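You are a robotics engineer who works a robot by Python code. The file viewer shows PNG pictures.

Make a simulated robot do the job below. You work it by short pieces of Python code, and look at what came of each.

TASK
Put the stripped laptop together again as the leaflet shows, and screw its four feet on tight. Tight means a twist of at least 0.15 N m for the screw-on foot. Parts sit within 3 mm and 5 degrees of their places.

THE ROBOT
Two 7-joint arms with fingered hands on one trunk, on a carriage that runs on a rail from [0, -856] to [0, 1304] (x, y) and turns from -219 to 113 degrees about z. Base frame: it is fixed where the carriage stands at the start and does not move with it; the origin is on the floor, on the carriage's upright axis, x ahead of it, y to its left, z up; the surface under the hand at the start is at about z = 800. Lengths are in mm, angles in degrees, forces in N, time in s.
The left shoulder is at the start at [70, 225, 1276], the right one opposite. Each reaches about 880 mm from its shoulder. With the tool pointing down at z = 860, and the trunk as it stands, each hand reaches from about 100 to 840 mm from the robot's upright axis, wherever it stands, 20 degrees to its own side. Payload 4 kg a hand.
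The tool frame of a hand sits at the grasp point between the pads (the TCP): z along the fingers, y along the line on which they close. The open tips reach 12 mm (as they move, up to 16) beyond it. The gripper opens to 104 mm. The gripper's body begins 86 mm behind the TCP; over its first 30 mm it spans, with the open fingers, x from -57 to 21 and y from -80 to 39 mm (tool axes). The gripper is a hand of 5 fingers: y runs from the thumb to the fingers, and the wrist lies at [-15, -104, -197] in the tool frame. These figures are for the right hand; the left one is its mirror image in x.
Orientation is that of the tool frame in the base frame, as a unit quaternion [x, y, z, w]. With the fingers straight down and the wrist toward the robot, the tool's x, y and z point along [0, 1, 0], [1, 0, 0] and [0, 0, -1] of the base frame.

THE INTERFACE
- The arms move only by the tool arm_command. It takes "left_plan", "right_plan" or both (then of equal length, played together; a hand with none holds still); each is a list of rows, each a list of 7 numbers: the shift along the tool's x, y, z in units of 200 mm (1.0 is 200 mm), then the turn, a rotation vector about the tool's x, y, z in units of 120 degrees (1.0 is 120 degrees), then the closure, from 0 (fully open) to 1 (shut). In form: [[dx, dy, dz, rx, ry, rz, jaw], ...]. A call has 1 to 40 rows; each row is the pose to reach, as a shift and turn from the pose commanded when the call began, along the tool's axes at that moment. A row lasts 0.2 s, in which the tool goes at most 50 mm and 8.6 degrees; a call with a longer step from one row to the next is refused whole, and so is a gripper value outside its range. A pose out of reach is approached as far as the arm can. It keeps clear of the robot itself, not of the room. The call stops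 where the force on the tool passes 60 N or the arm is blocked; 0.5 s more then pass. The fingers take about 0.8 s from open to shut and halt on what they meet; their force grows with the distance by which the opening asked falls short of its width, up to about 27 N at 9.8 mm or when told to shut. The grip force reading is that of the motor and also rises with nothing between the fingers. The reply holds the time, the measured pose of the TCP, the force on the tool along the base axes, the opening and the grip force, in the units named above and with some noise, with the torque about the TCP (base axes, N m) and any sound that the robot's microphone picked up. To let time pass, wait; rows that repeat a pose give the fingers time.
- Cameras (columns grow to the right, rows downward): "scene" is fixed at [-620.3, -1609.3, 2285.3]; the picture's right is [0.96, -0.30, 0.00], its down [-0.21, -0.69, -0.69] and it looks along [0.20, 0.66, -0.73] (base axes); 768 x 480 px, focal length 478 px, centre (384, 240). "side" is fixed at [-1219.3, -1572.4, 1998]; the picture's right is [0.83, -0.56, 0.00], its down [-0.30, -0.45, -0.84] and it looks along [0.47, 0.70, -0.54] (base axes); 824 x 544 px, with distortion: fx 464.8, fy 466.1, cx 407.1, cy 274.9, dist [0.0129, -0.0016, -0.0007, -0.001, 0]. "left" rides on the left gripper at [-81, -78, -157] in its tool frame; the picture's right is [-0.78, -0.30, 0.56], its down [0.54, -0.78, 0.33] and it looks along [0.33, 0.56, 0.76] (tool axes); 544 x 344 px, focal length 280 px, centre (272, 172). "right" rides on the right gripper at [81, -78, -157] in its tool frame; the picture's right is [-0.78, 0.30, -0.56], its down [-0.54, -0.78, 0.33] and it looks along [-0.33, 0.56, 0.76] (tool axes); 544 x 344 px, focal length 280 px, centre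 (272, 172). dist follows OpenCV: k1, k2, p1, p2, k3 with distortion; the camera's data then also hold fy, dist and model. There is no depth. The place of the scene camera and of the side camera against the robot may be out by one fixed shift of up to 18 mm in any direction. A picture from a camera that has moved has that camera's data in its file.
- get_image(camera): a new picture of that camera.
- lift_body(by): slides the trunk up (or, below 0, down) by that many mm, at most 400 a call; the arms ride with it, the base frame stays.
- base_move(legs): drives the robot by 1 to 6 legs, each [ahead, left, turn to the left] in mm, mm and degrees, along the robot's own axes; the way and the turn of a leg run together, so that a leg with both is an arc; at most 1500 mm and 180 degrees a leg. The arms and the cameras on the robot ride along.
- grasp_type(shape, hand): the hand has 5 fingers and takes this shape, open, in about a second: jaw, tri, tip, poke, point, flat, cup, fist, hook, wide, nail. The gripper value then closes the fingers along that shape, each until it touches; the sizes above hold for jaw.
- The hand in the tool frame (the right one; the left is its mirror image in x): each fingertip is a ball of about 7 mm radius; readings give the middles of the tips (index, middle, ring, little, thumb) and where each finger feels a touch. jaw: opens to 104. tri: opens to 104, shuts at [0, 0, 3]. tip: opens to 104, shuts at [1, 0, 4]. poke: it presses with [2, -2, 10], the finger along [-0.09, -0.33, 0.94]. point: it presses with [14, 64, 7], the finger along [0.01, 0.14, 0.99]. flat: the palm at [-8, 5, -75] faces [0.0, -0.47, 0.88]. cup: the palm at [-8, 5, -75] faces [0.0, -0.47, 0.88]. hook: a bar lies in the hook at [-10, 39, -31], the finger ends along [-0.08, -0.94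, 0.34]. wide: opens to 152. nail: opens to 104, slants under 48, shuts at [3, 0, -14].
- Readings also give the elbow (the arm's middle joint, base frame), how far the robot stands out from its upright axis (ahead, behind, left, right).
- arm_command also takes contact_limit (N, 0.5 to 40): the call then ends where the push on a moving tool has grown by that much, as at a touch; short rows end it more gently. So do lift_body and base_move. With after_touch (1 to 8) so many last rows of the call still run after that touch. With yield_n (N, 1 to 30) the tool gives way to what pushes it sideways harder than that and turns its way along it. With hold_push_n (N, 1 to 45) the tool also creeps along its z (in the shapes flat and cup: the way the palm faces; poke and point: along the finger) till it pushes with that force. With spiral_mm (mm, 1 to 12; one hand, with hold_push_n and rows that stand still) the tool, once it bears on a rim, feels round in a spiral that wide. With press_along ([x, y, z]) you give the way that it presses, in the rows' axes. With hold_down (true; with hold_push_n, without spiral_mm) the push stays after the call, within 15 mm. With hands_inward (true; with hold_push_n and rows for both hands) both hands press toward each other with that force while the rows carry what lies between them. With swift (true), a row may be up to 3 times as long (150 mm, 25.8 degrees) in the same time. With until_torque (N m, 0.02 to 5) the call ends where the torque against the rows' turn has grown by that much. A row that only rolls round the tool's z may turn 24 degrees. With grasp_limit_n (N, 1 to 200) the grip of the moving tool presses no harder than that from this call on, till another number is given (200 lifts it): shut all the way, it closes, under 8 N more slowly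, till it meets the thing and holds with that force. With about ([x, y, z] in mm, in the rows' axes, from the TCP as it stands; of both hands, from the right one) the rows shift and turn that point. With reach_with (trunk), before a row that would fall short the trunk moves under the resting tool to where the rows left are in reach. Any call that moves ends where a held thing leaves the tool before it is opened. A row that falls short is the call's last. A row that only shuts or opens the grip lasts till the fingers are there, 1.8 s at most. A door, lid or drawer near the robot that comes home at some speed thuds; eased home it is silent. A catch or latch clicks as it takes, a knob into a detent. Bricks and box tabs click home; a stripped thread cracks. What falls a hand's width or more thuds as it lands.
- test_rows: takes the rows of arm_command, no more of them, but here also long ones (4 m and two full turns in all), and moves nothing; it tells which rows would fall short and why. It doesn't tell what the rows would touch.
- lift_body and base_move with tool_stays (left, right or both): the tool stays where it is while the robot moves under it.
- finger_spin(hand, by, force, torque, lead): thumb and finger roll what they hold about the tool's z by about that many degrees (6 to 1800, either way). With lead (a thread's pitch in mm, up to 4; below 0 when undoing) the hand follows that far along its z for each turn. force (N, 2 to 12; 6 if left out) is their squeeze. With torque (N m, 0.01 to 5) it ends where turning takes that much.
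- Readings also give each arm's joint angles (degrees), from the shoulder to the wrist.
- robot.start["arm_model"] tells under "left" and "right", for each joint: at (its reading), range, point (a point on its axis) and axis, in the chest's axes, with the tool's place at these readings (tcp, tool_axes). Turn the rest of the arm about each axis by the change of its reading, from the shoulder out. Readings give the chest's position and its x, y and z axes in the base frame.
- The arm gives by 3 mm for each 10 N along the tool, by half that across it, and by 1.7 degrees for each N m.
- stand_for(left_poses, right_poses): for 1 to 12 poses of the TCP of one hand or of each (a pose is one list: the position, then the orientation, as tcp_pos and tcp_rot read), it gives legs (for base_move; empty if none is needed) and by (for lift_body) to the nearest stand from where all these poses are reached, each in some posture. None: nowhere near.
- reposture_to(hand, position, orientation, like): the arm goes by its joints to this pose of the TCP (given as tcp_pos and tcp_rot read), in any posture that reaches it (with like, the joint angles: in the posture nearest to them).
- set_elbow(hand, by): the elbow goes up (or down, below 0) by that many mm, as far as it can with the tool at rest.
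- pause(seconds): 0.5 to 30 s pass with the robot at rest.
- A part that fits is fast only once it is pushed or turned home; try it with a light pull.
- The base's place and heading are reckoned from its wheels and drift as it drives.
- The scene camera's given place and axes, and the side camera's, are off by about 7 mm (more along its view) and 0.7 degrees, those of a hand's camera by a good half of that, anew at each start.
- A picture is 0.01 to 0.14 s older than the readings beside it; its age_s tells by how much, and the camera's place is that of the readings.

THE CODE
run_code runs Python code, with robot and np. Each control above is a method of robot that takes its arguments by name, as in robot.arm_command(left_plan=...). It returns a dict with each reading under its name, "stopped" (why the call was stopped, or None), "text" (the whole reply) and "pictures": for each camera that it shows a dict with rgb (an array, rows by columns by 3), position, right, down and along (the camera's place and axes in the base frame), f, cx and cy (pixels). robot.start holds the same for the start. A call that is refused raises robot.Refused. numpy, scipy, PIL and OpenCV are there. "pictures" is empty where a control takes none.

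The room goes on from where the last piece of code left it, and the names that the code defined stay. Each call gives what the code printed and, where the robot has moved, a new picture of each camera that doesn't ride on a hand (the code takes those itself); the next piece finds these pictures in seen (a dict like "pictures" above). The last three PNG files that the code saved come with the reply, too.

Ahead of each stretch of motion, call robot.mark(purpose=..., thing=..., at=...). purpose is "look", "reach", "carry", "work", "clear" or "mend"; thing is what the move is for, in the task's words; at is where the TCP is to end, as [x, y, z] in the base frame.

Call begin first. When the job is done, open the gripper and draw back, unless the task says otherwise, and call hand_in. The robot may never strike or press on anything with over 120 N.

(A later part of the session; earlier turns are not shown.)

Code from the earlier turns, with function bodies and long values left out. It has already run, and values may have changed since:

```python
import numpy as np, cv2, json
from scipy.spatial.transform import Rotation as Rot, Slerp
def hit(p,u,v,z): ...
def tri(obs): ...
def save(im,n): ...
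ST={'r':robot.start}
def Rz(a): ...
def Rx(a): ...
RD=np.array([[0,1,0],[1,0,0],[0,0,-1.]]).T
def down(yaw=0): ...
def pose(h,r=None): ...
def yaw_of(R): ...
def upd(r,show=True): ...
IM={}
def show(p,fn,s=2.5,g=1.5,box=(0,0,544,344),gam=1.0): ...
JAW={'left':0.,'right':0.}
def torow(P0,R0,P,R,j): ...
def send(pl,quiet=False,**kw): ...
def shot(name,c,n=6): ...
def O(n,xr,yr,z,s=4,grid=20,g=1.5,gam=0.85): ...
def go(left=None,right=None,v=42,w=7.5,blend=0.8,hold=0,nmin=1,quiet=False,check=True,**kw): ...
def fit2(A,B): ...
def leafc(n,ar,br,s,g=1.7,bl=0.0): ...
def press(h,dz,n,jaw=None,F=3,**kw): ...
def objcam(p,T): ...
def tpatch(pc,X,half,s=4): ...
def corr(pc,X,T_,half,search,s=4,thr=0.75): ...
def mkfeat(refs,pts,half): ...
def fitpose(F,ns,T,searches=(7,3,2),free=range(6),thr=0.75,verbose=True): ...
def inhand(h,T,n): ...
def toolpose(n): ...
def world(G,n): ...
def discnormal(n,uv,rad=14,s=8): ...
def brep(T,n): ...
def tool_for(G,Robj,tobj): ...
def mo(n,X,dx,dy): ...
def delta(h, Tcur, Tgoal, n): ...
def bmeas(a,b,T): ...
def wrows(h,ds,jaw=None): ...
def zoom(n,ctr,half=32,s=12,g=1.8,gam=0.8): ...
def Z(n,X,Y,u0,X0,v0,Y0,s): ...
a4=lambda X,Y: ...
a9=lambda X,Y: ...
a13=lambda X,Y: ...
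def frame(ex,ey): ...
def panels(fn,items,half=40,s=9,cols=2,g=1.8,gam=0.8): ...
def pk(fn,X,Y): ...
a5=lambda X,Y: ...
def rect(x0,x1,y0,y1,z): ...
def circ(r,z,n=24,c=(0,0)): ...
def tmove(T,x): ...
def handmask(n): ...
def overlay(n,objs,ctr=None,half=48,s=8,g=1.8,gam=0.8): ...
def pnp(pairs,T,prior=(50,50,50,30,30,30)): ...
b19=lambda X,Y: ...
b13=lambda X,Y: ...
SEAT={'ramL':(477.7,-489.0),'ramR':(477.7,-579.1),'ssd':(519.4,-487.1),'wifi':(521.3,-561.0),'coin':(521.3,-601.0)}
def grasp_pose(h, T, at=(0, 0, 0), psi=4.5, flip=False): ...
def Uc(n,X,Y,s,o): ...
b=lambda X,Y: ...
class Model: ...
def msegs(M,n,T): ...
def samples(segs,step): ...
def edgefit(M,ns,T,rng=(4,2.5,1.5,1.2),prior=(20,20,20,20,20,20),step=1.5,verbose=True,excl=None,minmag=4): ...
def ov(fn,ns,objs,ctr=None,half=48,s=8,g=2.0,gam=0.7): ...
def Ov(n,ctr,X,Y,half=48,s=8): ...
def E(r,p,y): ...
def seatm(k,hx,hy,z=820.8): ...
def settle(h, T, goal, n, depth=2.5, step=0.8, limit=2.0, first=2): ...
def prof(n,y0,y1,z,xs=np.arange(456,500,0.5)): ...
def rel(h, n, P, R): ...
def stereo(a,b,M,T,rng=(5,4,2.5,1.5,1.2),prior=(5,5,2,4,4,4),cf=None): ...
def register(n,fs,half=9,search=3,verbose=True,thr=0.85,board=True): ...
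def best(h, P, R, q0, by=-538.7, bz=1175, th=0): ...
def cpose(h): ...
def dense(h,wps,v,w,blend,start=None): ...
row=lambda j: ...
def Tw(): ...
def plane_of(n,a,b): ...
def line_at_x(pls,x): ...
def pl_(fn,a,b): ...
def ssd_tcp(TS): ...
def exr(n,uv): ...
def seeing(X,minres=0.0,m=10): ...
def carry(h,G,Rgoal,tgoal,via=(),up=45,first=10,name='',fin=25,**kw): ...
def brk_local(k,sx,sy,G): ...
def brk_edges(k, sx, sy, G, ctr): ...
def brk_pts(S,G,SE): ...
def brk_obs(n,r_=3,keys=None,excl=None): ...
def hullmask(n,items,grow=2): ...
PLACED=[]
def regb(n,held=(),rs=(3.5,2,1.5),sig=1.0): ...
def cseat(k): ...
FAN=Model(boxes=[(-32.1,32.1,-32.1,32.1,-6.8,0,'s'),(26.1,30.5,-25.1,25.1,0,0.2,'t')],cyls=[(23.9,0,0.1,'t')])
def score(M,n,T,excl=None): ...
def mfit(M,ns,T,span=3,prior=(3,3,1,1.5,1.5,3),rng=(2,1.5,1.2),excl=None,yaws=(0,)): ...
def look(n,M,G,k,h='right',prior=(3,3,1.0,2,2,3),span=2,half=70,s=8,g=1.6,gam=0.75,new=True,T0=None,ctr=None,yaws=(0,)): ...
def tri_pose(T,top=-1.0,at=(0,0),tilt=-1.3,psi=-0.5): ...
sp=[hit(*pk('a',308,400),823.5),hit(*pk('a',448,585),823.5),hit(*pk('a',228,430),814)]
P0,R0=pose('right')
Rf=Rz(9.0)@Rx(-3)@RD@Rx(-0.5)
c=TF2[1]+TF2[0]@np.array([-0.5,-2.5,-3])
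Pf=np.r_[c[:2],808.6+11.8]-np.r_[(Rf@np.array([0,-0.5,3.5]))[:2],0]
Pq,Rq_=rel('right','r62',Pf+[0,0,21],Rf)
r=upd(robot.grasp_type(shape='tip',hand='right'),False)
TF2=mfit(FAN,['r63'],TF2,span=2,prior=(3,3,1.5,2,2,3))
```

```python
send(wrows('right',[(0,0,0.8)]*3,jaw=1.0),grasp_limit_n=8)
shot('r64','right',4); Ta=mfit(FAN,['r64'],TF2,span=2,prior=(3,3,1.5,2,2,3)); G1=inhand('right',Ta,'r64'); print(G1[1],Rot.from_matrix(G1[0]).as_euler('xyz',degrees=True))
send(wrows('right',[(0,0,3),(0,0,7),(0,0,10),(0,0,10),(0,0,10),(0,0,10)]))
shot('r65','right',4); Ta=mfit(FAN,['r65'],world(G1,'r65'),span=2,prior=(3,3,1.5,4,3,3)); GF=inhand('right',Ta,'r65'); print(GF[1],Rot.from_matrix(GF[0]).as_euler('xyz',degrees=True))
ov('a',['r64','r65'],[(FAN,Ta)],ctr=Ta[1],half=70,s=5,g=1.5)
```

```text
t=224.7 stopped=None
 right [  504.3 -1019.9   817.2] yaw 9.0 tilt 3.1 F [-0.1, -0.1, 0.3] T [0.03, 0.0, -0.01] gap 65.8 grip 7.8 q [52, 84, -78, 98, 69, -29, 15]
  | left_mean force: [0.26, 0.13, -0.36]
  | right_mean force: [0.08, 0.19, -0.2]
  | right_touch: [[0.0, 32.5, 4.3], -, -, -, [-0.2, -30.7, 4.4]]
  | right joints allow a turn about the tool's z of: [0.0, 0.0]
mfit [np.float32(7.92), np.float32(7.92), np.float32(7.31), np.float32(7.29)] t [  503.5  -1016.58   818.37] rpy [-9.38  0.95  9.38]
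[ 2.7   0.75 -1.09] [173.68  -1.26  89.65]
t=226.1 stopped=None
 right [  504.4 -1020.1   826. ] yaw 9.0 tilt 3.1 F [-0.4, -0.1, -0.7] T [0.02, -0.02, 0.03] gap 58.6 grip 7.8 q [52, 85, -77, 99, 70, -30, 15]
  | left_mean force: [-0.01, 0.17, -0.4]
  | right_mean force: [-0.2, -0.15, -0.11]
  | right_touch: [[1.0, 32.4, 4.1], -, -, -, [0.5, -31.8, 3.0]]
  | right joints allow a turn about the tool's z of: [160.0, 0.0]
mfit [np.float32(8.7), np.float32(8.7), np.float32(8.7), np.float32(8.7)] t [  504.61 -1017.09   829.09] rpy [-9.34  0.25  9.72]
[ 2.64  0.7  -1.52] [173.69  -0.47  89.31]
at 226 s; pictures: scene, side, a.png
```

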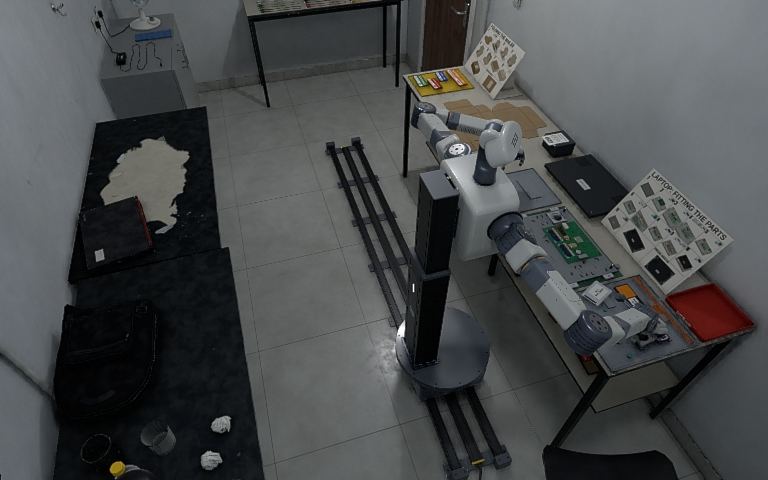

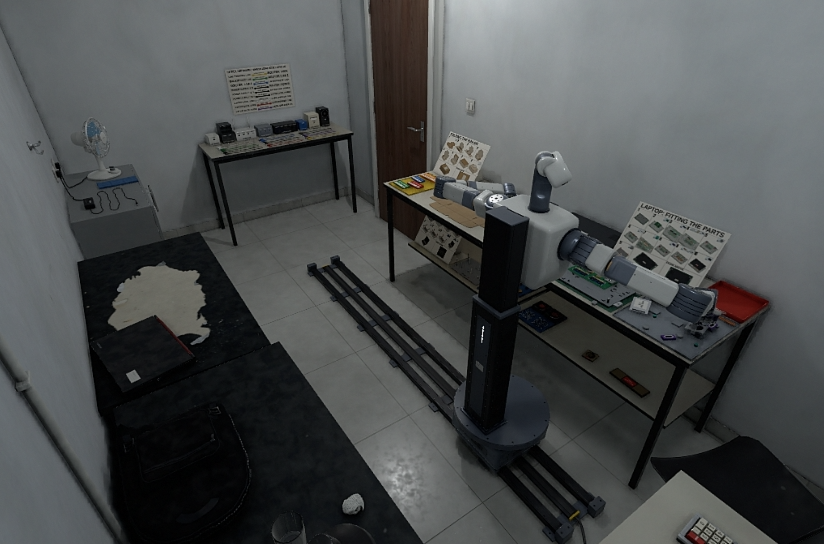

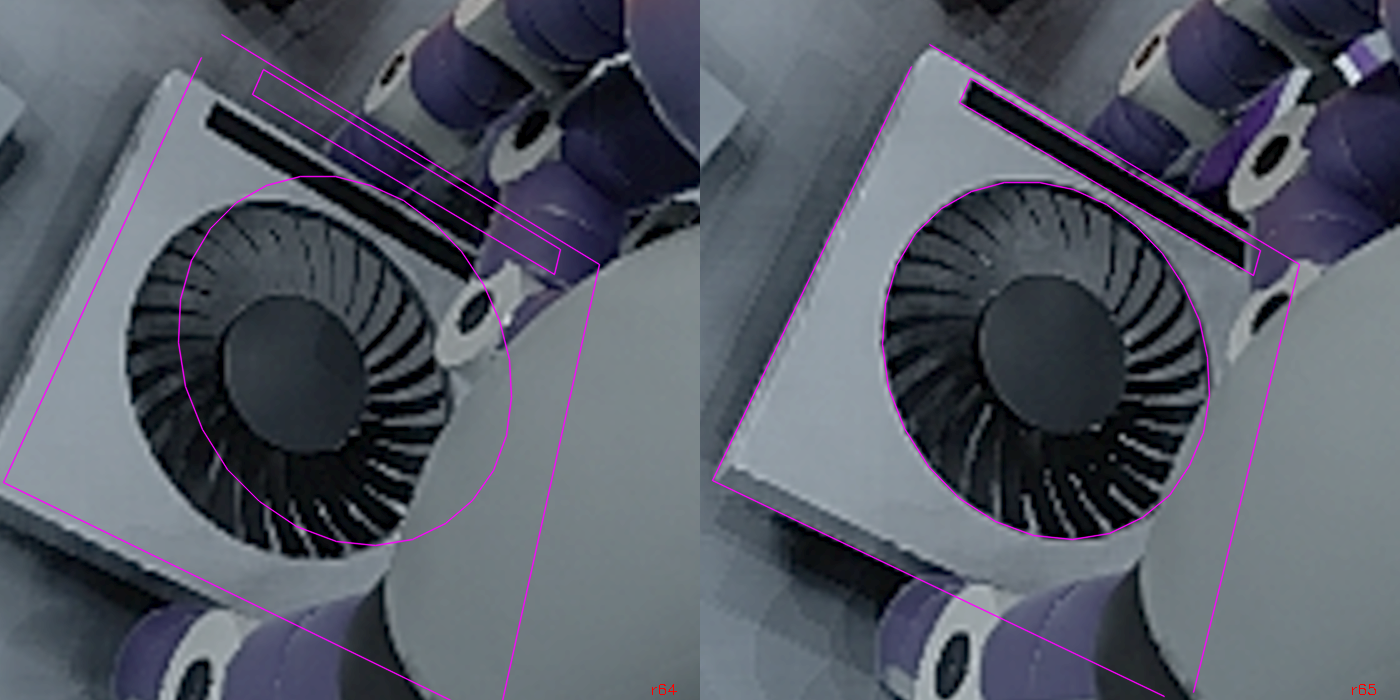

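```python
r=carry('right',GF,Rz(0.05),[*SEAT['fanR'],830.5],via=[(512,-930,866),(540,-740,866)],up=32,first=8,name='second fan')
T=look('r66',FAN,GF,'fanR')
```

```text
t=229.1 stopped=None
 right [ 545.4 -687.4  830.1] yaw -0.7 tilt 6.3 F [-0.2, -0.8, 0.5] T [-0.02, -0.03, 0.03] gap 58.6 grip 7.8 q [56, 47, -76, 112, 31, -68, 74]
  | right_touch: [[-0.4, 33.3, 4.2], -, -, -, [-0.3, -32.7, 2.5]]
  | right joints allow a turn about the tool's z of: [110.0, -220.0]
reg r66 shift [ 0.76 -1.25  0.09] n 15 inl 13 med 0.39
regb r66 29 med 0.18 shift [ 0.39  1.27 -0.77]
expected [ 544.84 -685.06  831.85]
mfit [np.float32(9.0), np.float32(9.0), np.float32(9.0), np.float32(9.0)] t [ 544.84 -685.02  831.73] rpy [-0.23 -0.16  0.16]
off seat [-0.04 -0.59]
at 229 s; pictures: scene, side, a.png
```

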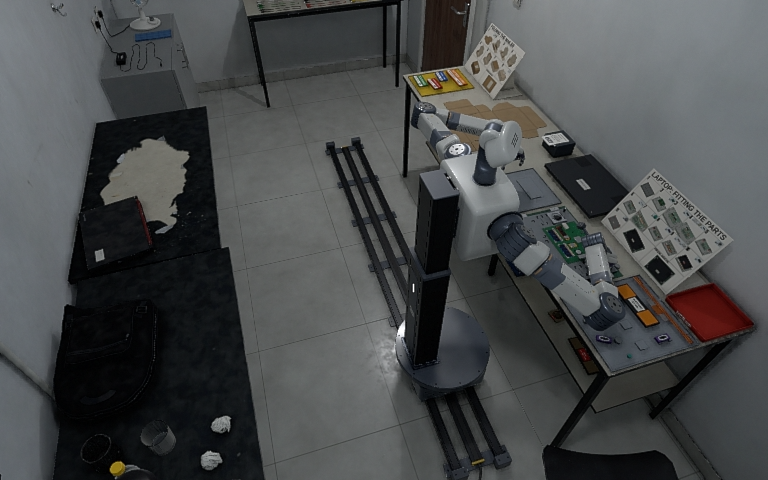

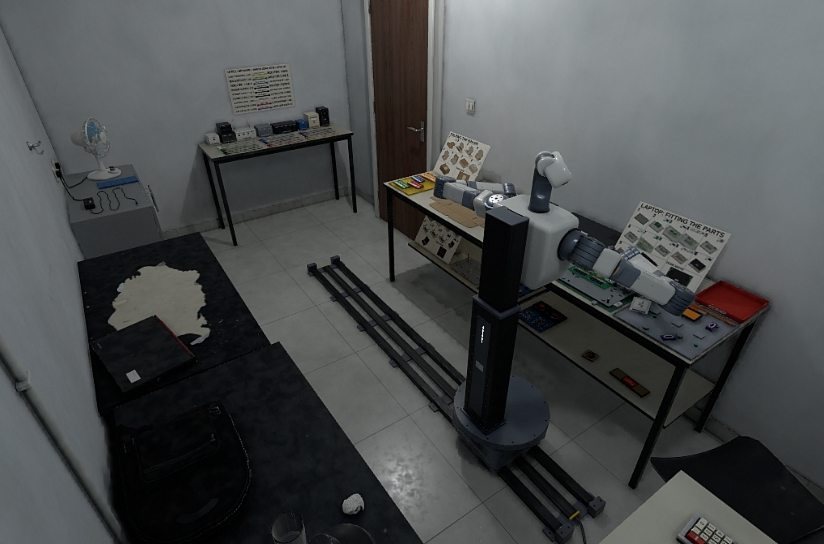

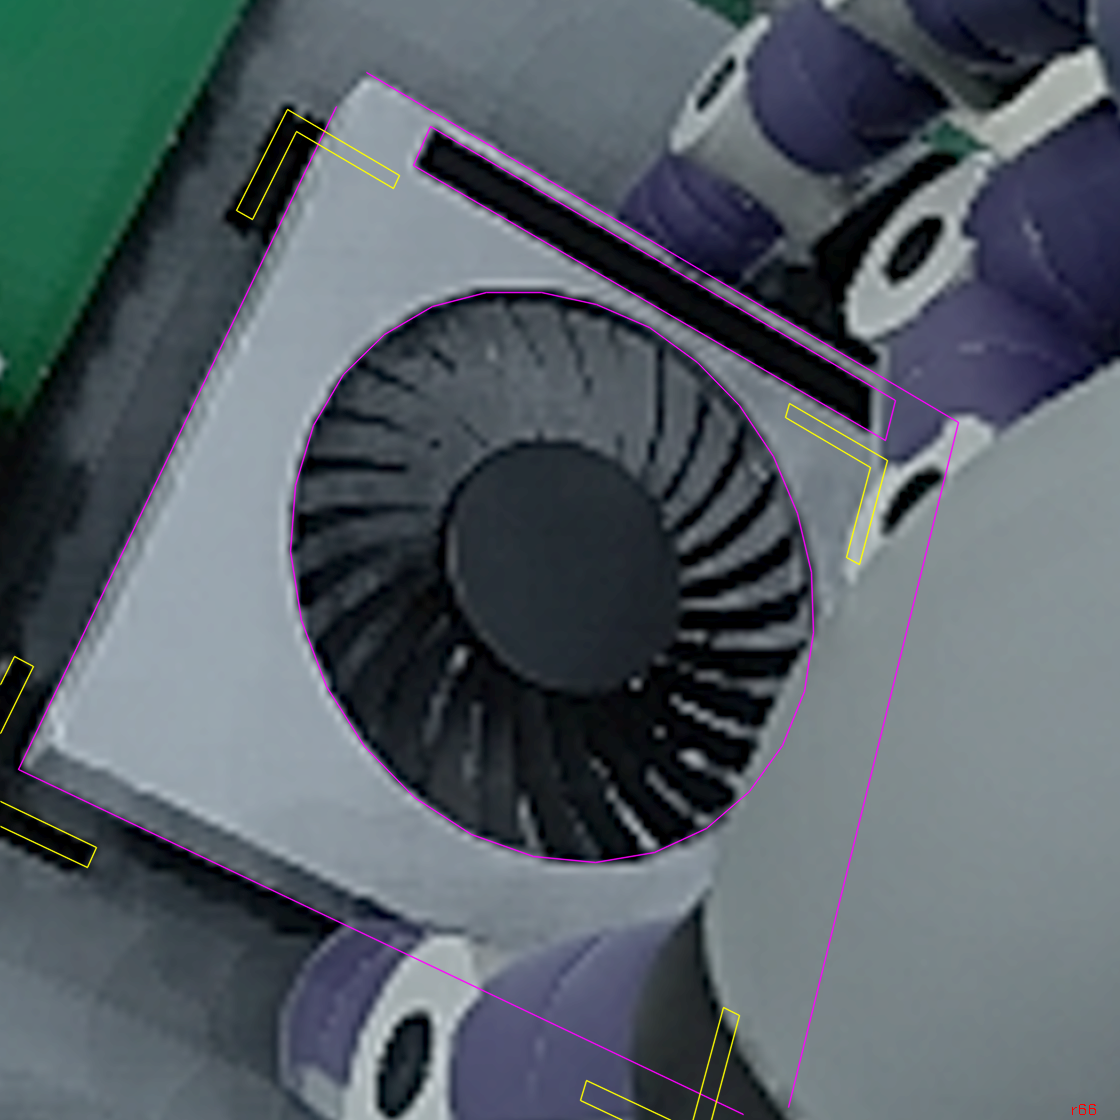

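```python
GF=inhand('right',T,'r66')
send(wrows('right',[(0,0.4,-z) for z in (1.5,3,4,5,6,7)]),contact_limit=2)
T=look('r67',FAN,GF,'fanR',prior=(3,3,.7,2,2,3),span=1)
```

```text
t=230.9 stopped=stopped in row 6 (right hand): the force on the tool changed by as much as was asked; the commanded pose now lies on the row's line, as far along as the tool got
 right [ 543.3 -687.7  824.8] yaw -0.5 tilt 6.4 F [-0.3, 0.0, 0.8] T [-0.01, 0.06, 0.01] gap 59.5 grip 8.0 q [55, 47, -76, 112, 30, -67, 74]
  | right_touch: [[0.0, 33.1, 3.2], -, -, -, [0.1, -31.7, 4.5]]
  | right joints allow a turn about the tool's z of: [110.0, -220.0]
  | stopped in row 6 (right hand): the force on the tool changed by as much as was asked; the commanded pose now lies on the row's line, as far along as the tool got
reg r67 shift [-0.45 -1.81 -0.7 ] n 14 inl 13 med 0.34
regb r67 31 med 0.27 shift [ 0.13  1.32 -0.51]
expected [ 544.49 -684.2   827.58]
mfit [np.float32(8.79), np.float32(8.79), np.float32(8.79), np.float32(8.79)] t [ 545.03 -684.41  827.55] rpy [-0.43  0.69 -0.77]
off seat [0.15 0.02]
at 231 s; pictures: scene, side, a.png
```

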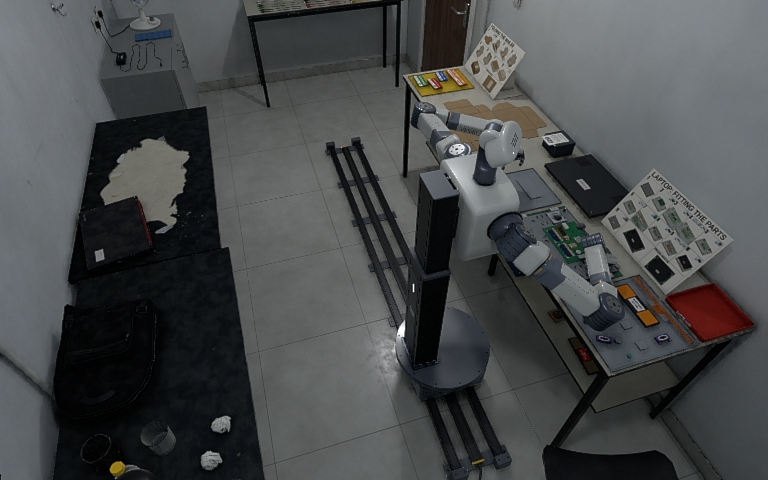

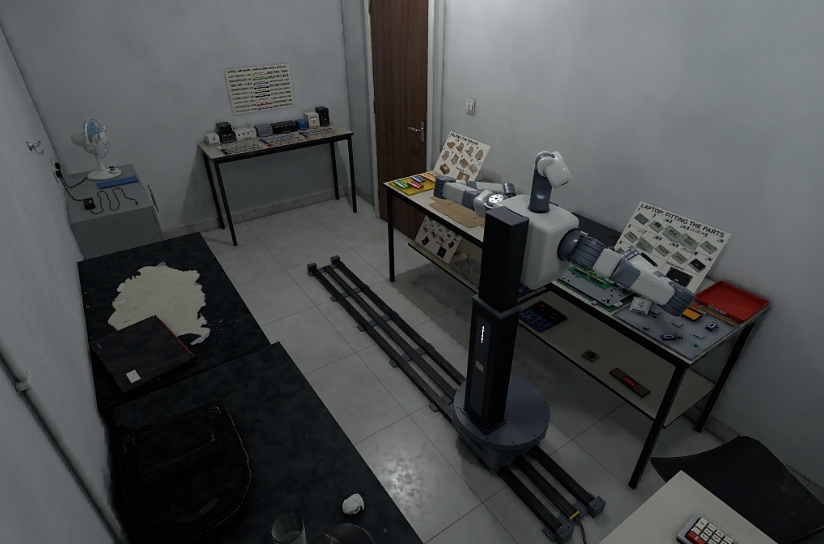

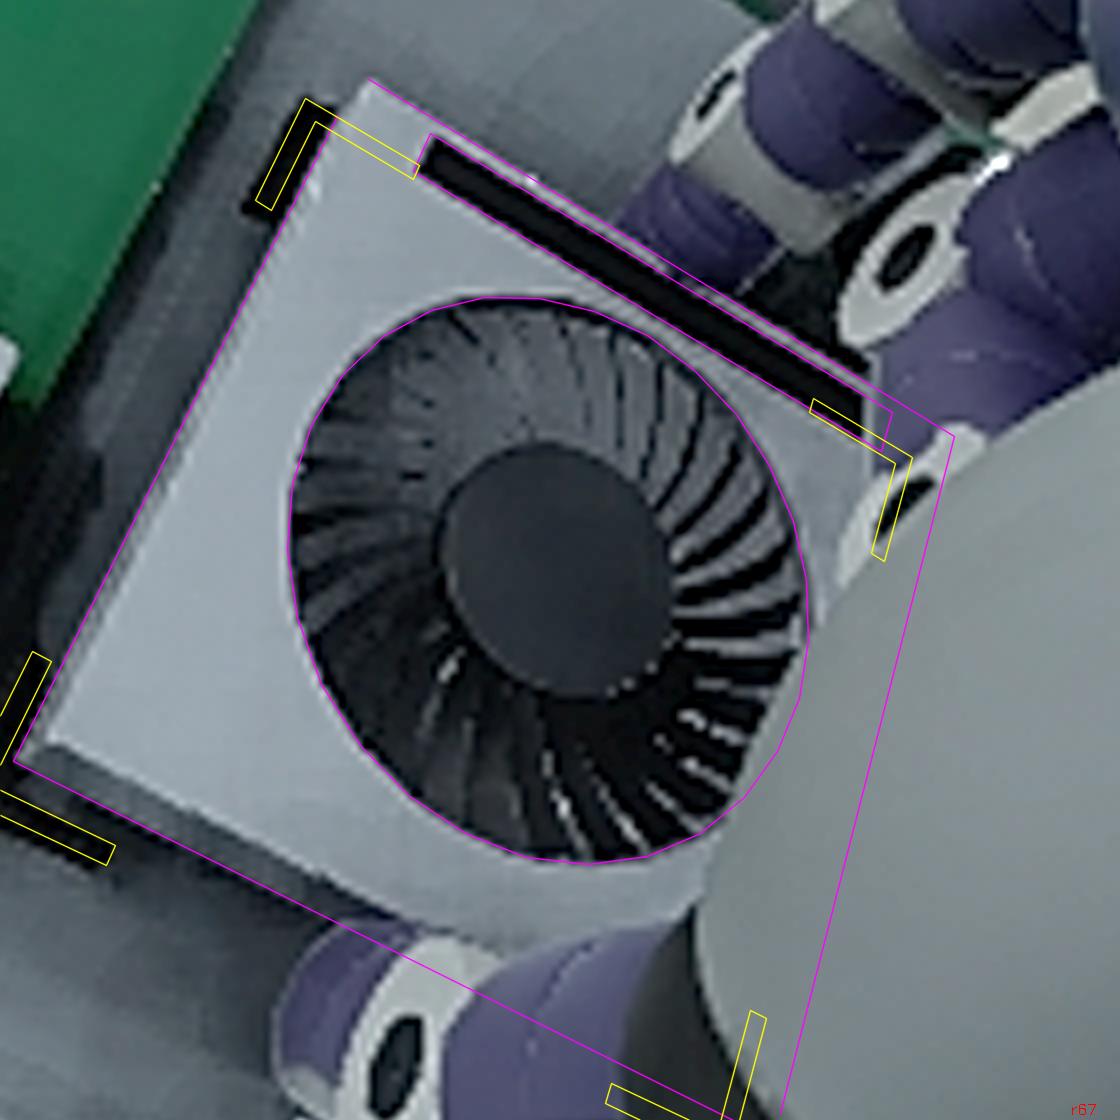

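```python
robot.mark(purpose='clear',thing='second fan',at=[544,-687,836])
P0,R0=pose('right'); R1=Rz(0.5)@R0
send({'right_plan':[torow(P0,R0,P0+[0,0,0.2],R1,1.0),torow(P0,R0,P0+[0,0,0.2],R1,0.3),torow(P0,R0,P0+[0,0,0.5],R1,0.3),torow(P0,R0,P0+[0,1,11],Rx(-4)@R1,0.3)]})
TFR=(Rz(0.05),np.r_[SEAT['fanR'],820.8]); T=look('r68',FAN,GF,'fanR',prior=(3,3,2,3,3,3),T0=TFR)
```

```text
t=232.7 stopped=None
 right [ 542.4 -684.2  836.9] yaw -0.2 tilt 2.6 F [-0.6, -0.5, 0.8] T [0.0, 0.03, -0.04] gap 73.7 grip 0.0 q [57, 45, -77, 113, 30, -72, 72]
  | right joints allow a turn about the tool's z of: [110.0, -220.0]
reg r68 shift [-1.27 -1.15  0.45] n 15 inl 14 med 0.32
regb r68 24 med 0.23 shift [ 0.32  1.26 -0.89]
expected [ 544.88 -684.43  820.8 ]
mfit [np.float32(8.85), np.float32(8.49), np.float32(8.41), np.float32(8.41)] t [ 544.62 -683.78  821.88] rpy [-0.7  -0.11 -0.16]
off seat [-0.26  0.65]
at 233 s; pictures: scene, side, a.png
```

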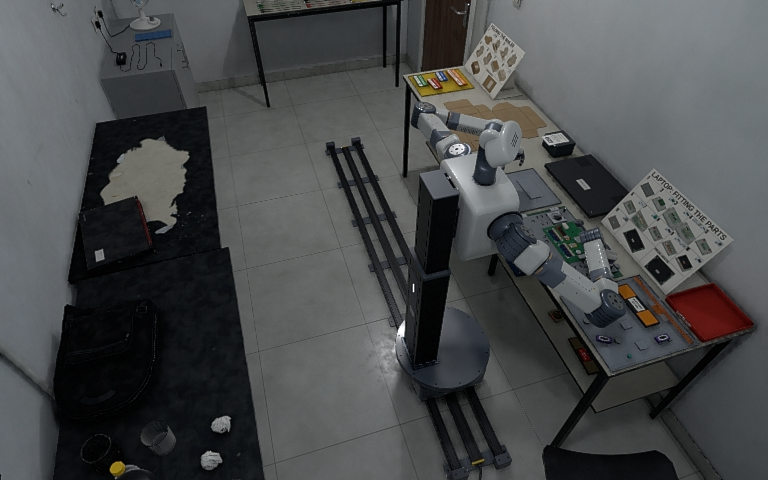

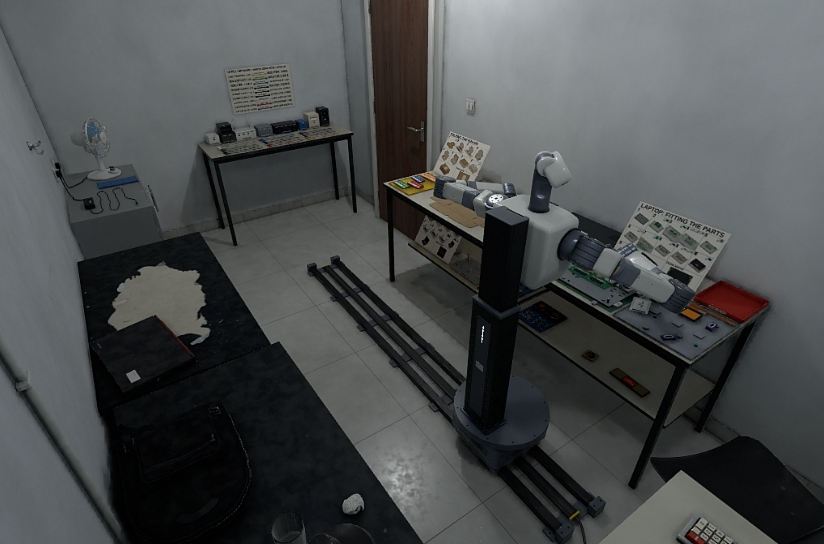

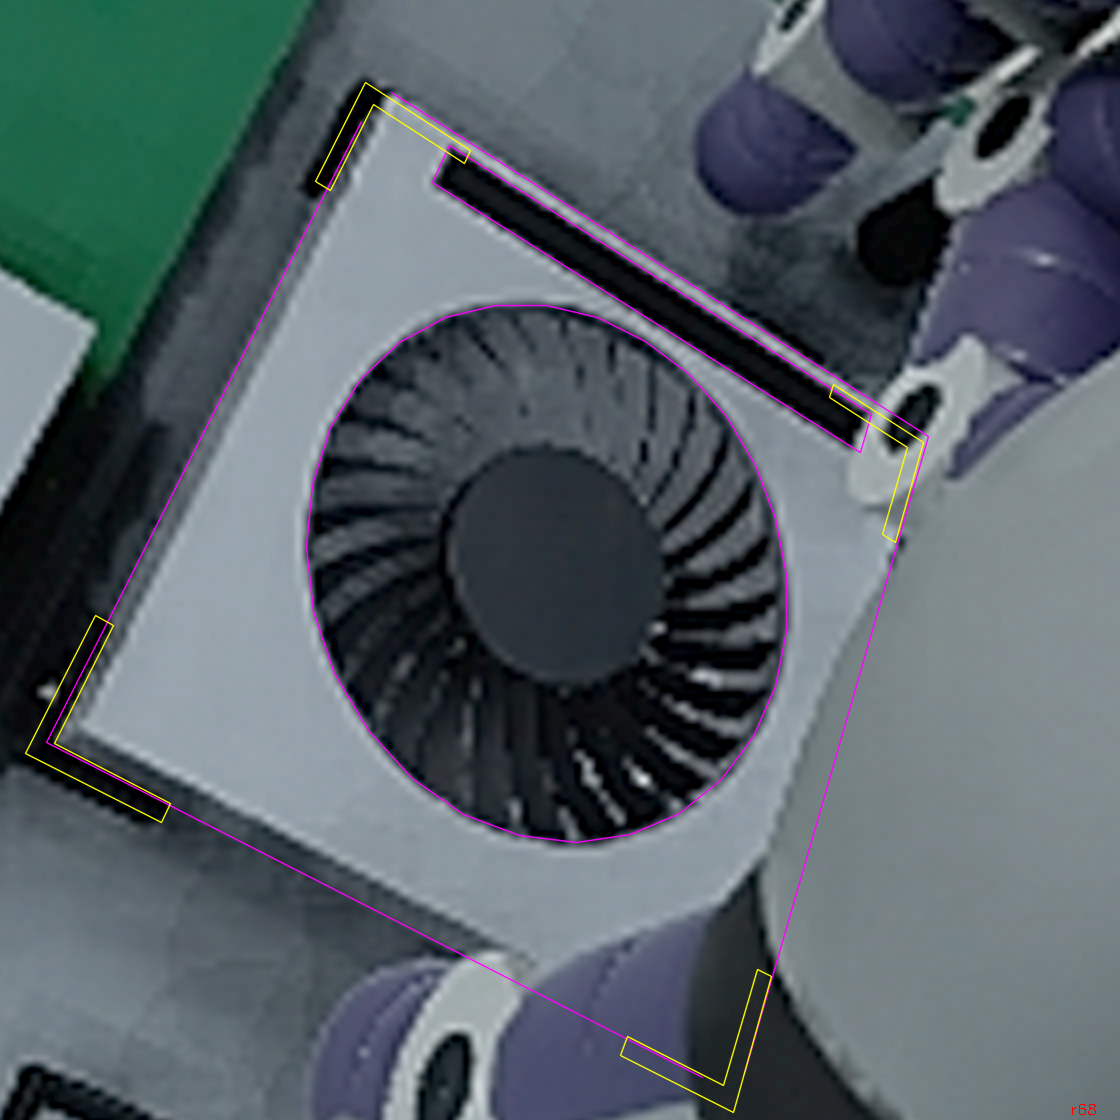

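```python
PLACED.append((FAN,TFR))
print(sorted(seeing([655,-933,815]),key=lambda a:-a[1])[:8]); print(seeing([665,-790,815]),seeing([665,-1080,815]))
save(np.vstack([O(n,(615,700),(-1100,-765),815,s=4.5,grid=10,g=1.9) for n in ['r3','r61','r58']]),'a.png')
panels('b',[('r61',[650,-933,815]),('r3',[650,-933,815]),('r58',[650,-950,815]),('r45',[650,-933,815])],half=52,s=7,g=2.0)
```

```text
[('r58', 0.66), ('r60', 0.64), ('r61', 0.64), ('r65', 0.62), ('r63', 0.61), ('r40', 0.6), ('r41', 0.6), ('r42', 0.6)]
[('l1', 0.59), ('r1', 0.38), ('l2', 0.68), ('r3', 0.61), ('l26a', 0.13), ('l36', 0.22), ('l37', 0.22), ('l38', 0.22), ('l39', 0.22), ('l40', 0.22), ('l41', 0.22), ('l42', 0.21)] [('r2', 0.3), ('l26a', 0.09), ('l36', 0.11), ('l37', 0.11), ('l38', 0.11), ('l39', 0.11), ('l40', 0.11), ('l41', 0.11), ('l42', 0.1), ('r59', 0.49)]
at 233 s; pictures: a.png, b.png
```

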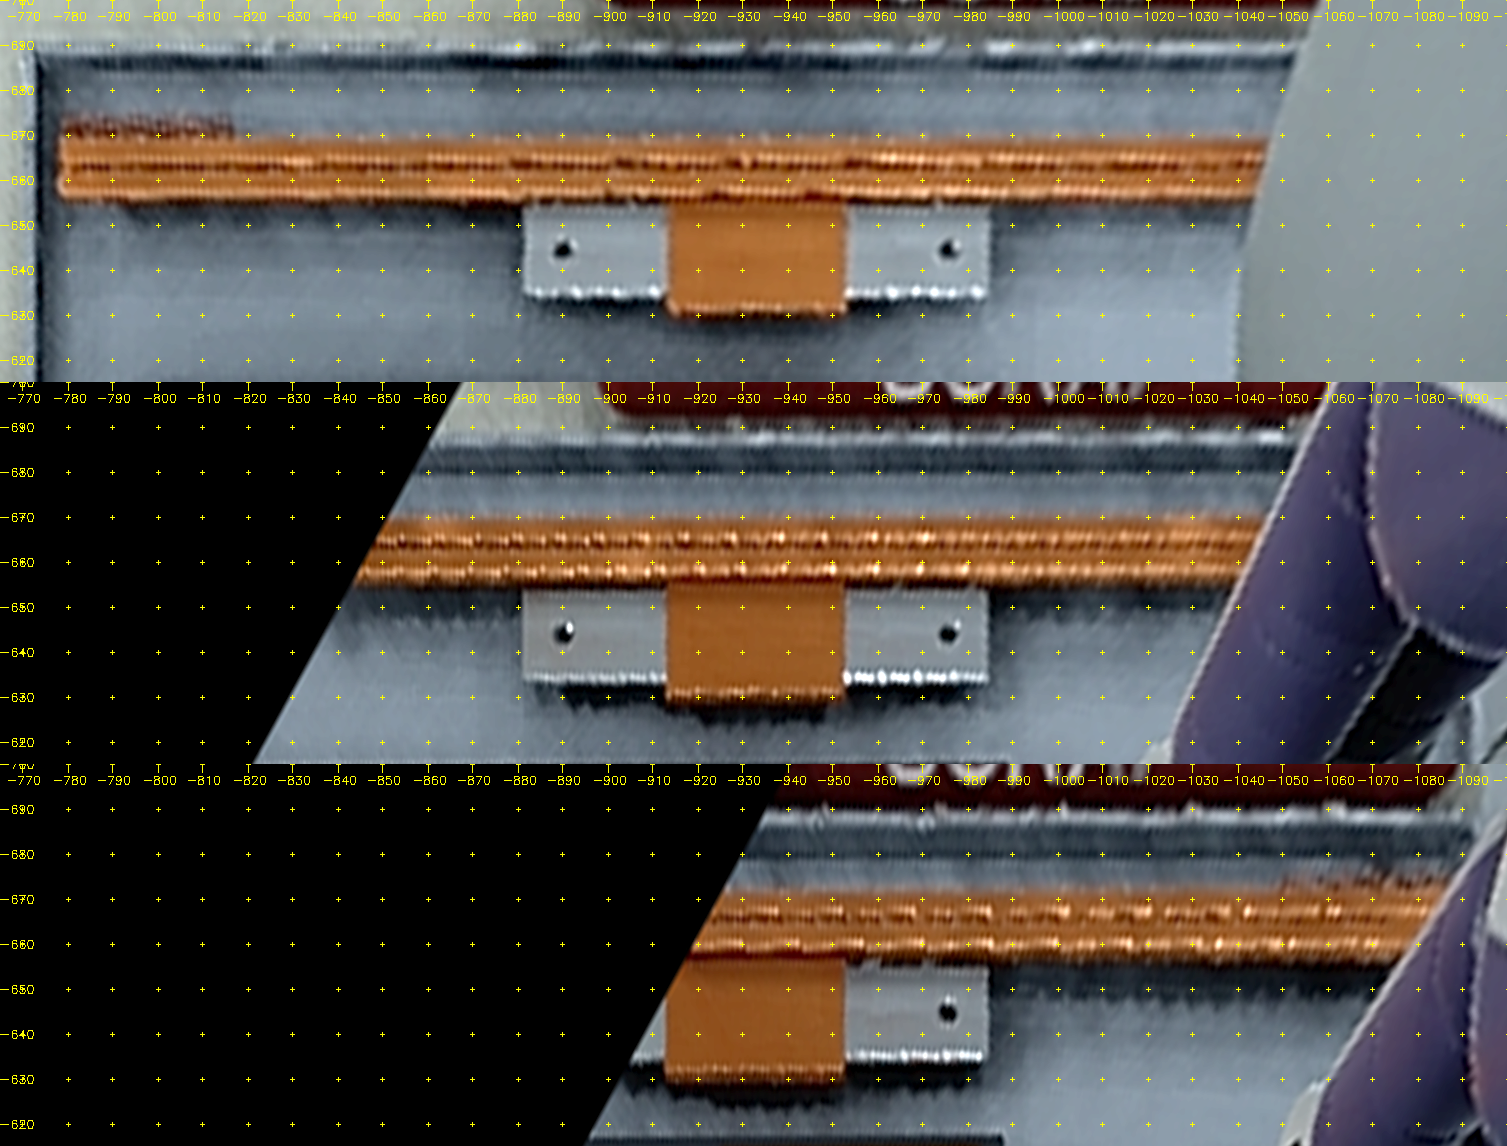

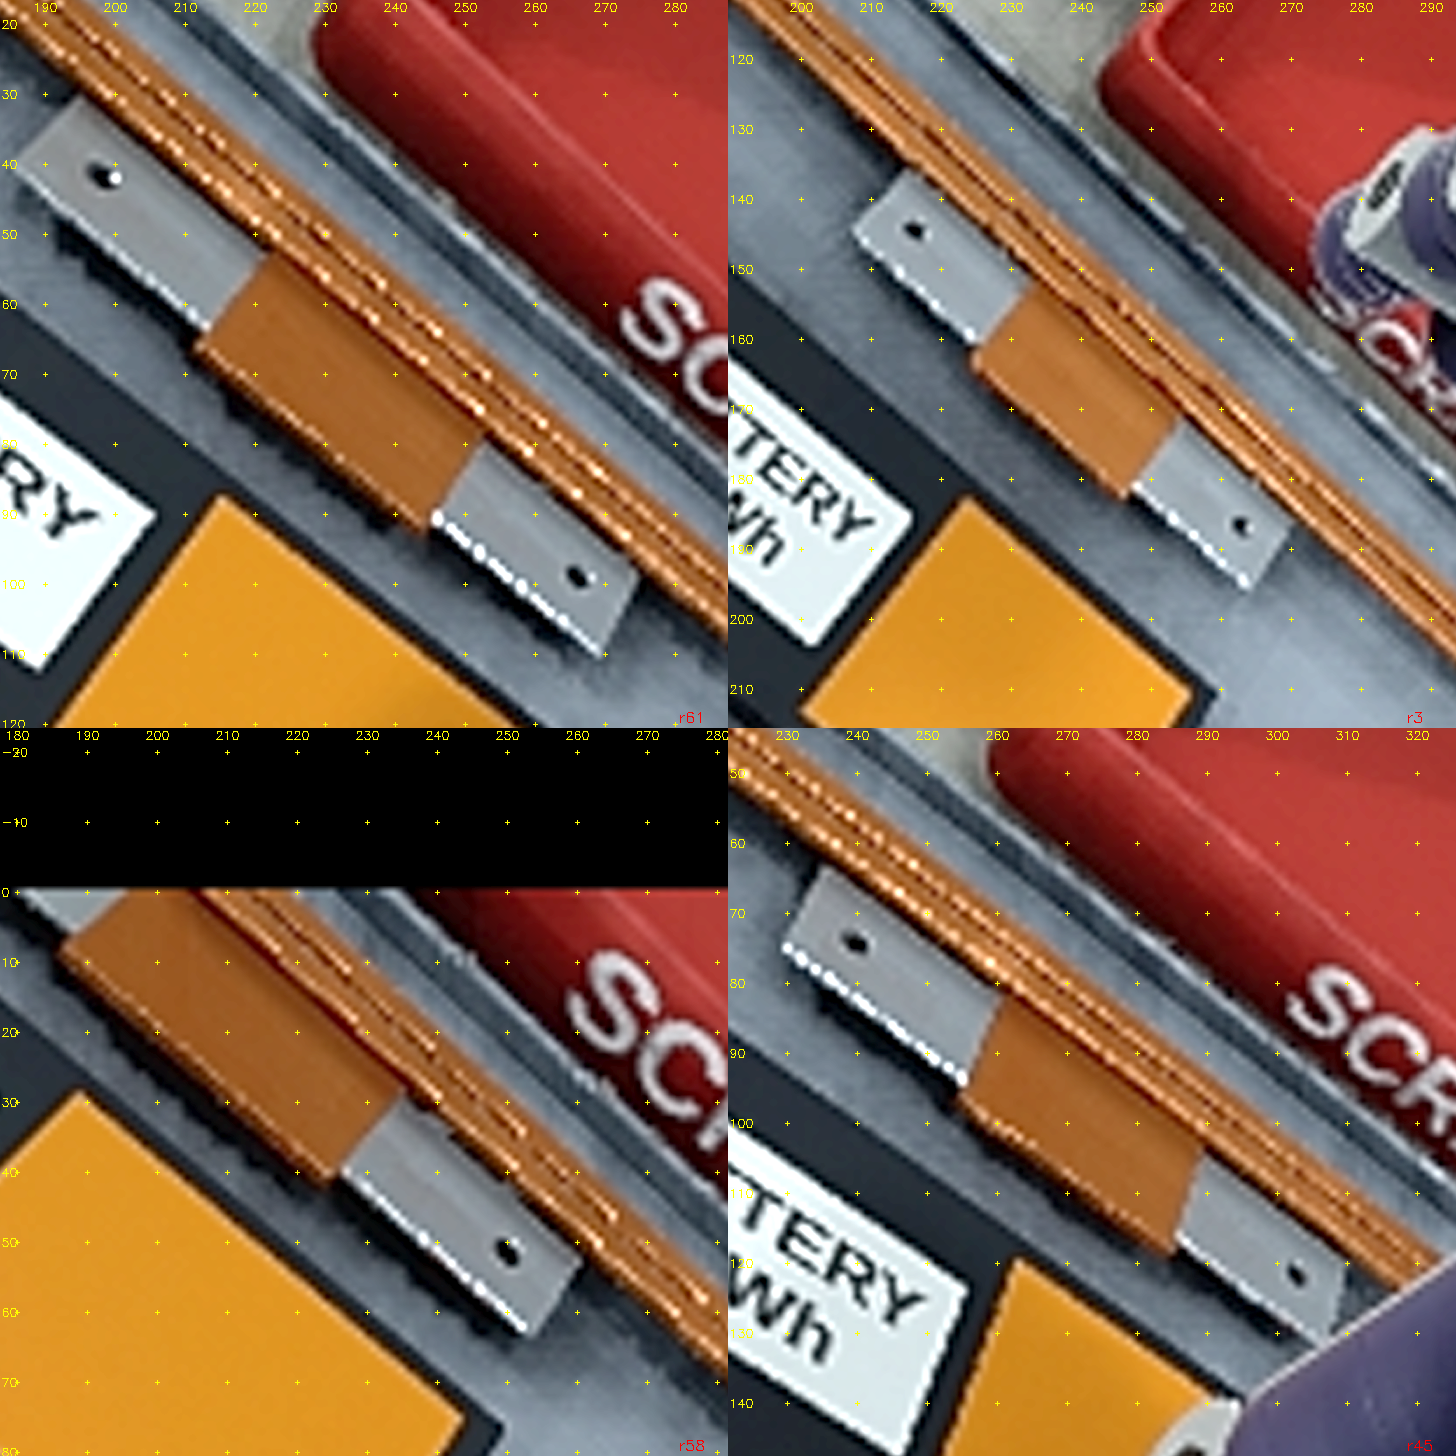

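```python
robot.mark(purpose='reach',thing='heat pipe',at=[650,-935,806])
r=upd(robot.grasp_type(shape='nail',hand='right'),False); JAW['right']=0.0
TP=(np.eye(3),np.array([644.3,-932.9,815.0]))   # origin: between the holes, on the bracket's top
Pp,Rp=grasp_pose('right',TP,(5.4,0,-3.0),psi=3); print(Pp,yaw_of(Rp))
P0,R0=pose('right')
go(right=[(P0+[2,-8,30],None,0.2),([635,-880,872],Rp,0.5),(Pp+[0,3,48],Rp,0.55),(Pp+[0,0,20],Rp,0.55,18)],hold=1)
shot('r69','right',6); print(toolpose('r69')[0],ST['r']['right_fingertips'])
show(IM['r69'],'a.png',s=2.5,g=1.6)
panels('b',[('r69',[650,-895,815]),('r69',[650,-935,815])],half=40,s=10,g=2.0)
```

```text
[ 650.58 -935.25  805.2 ] -3.0000000000000004
t=236.7 stopped=None
 right [ 651.4 -936.4  825.7] yaw -2.8 tilt 0.2 F [0.4, 0.1, 0.2] T [0.03, -0.01, 0.0] gap 44.8 grip 0.1 q [60, 58, -73, 80, 57, -46, 33]
  | right joints allow a turn about the tool's z of: [120.0, -80.0]
[ 651.47 -934.95  825.17] [[1.2, 30.0, -14.4], [-9.0, -3.4, -47.0], [-25.7, -7.2, -56.5], [-36.5, -7.5, -61.7], [0.8, -30.1, -13.9]]
at 237 s; pictures: scene, side, a.png, b.png
```

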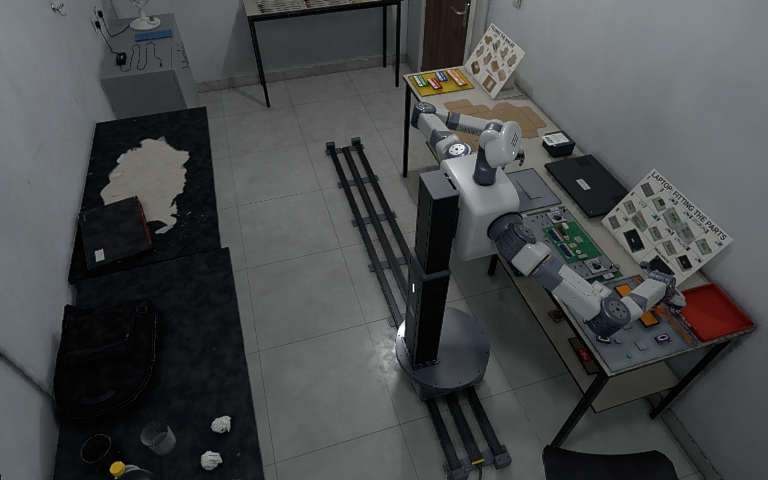

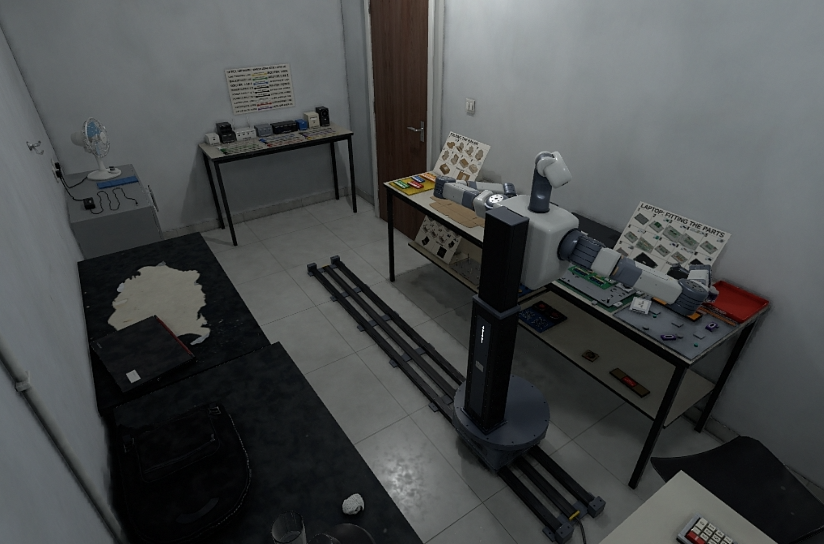

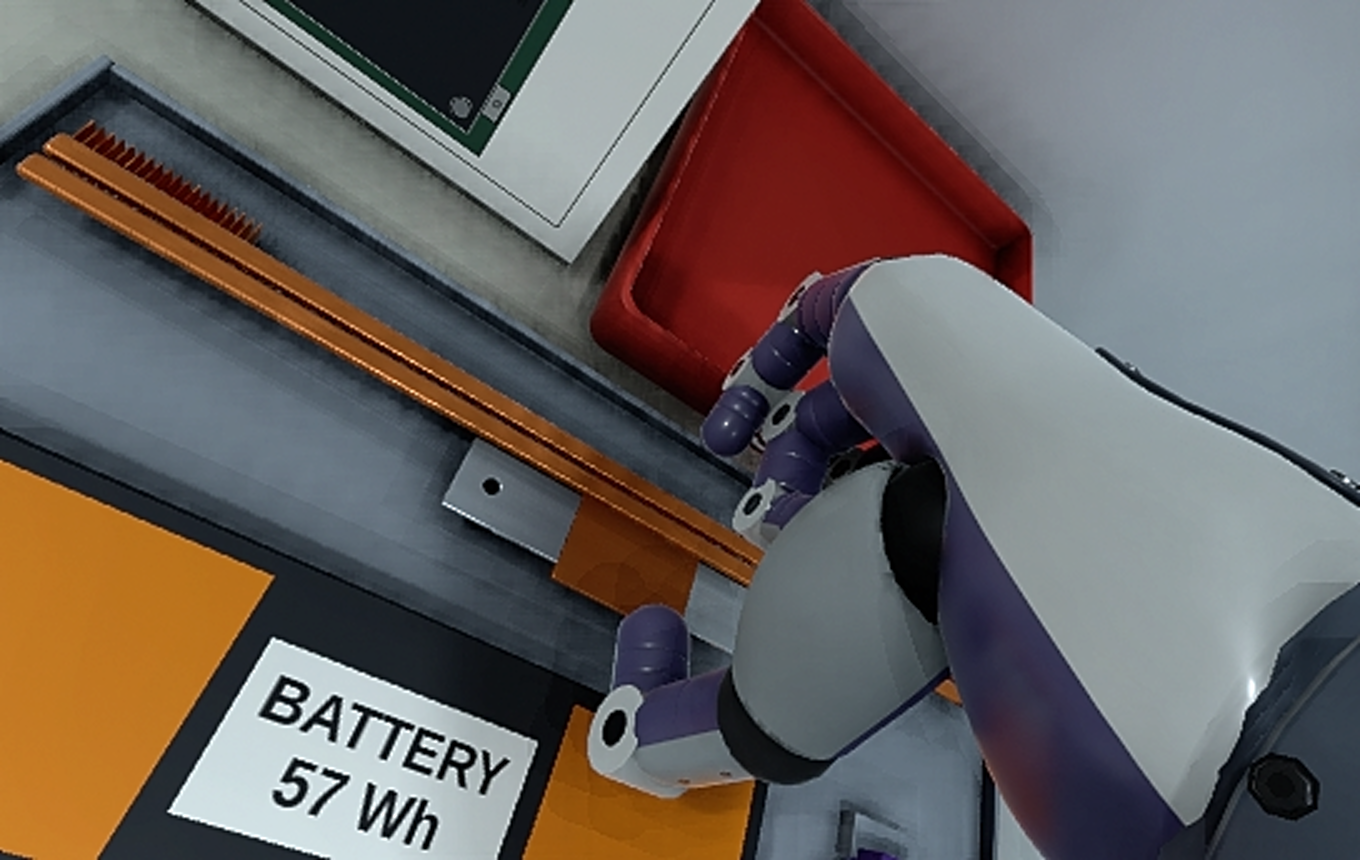

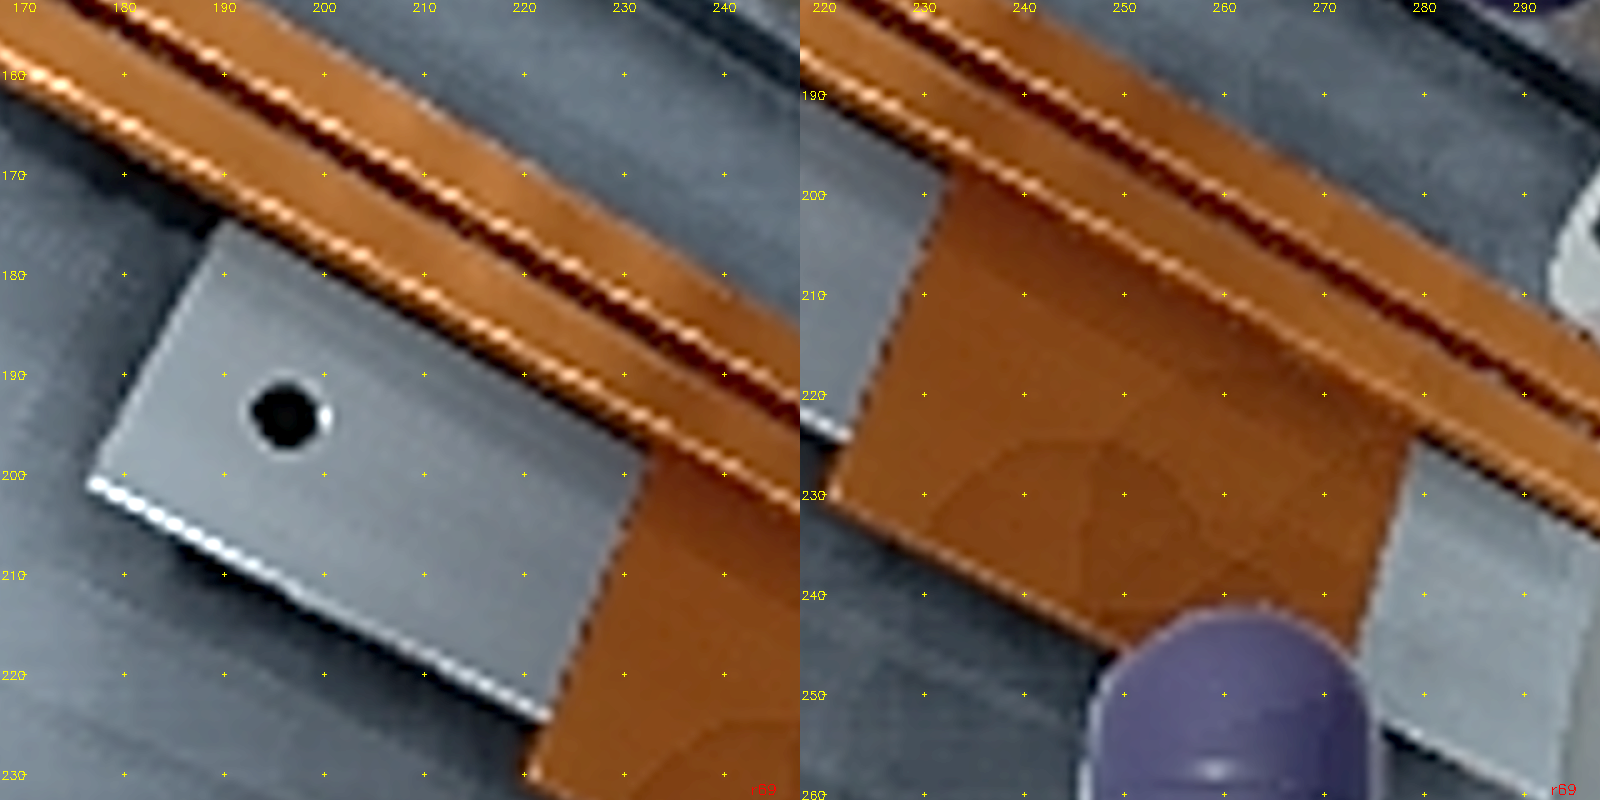

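```python
panels('c',[('r61',[650,-933,815]),('r3',[650,-933,815]),('r58',[650,-950,815]),('r45',[650,-933,815])],half=52,s=7,g=2.0)
for k,v in {'holeL':[pk('b',285,415),pk('c',101,176),pk('c',914,229),pk('c',856,943)],'brk nl':[pk('b',88,484),pk('c',14,165),pk('c',852,232),pk('c',781,946)],'cu nl':[pk('b',828,495),pk('c',196,345),pk('c',969,360),pk('c',958,1098)]}.items(): print(k,tri(v))
panels('a',[('r69',[662,-780,816]),('r3',[662,-780,816]),('l2',[662,-780,816]),('r39',[662,-780,816])],half=30,s=12,g=2.0)
def line_at_y(pls,y):
    A=np.array([[p[0][0],p[0][2]] for p in pls]); b=np.array([p[1]-p[0][1]*y for p in pls]); return np.linalg.lstsq(A,b,rcond=None)[0]
print('groove',line_at_y([pl_('b',(90,3),(797,410)),pl_('c',(60,13),(660,510)),pl_('c',(800,48),(1440,650))],-920))
print('near pipe ridge',line_at_y([pl_('b',(35,72),(797,500)),pl_('c',(48,30),(660,555)),pl_('c',(760,752),(1400,1270))],-920))
```

```text
holeL (array([ 646.72, -889.87,  812.39]), [[0.9, 0.8], [0.2, 0.2], [0.1, -0.2], [-0.8, -0.4]])
brk nl (array([ 636.9 , -881.25,  812.42]), [[1.1, 0.9], [0.1, 0.5], [-0.2, -0.5], [-0.4, -0.3]])
cu nl (array([ 633.13, -913.33,  812.29]), [[0.3, 0.7], [0.4, 0.3], [-0.0, -0.4], [-0.5, -0.1]])
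groove [659.05 818.77]
near pipe ridge [655.68 819.71]
at 237 s; pictures: c.png, a.png
```

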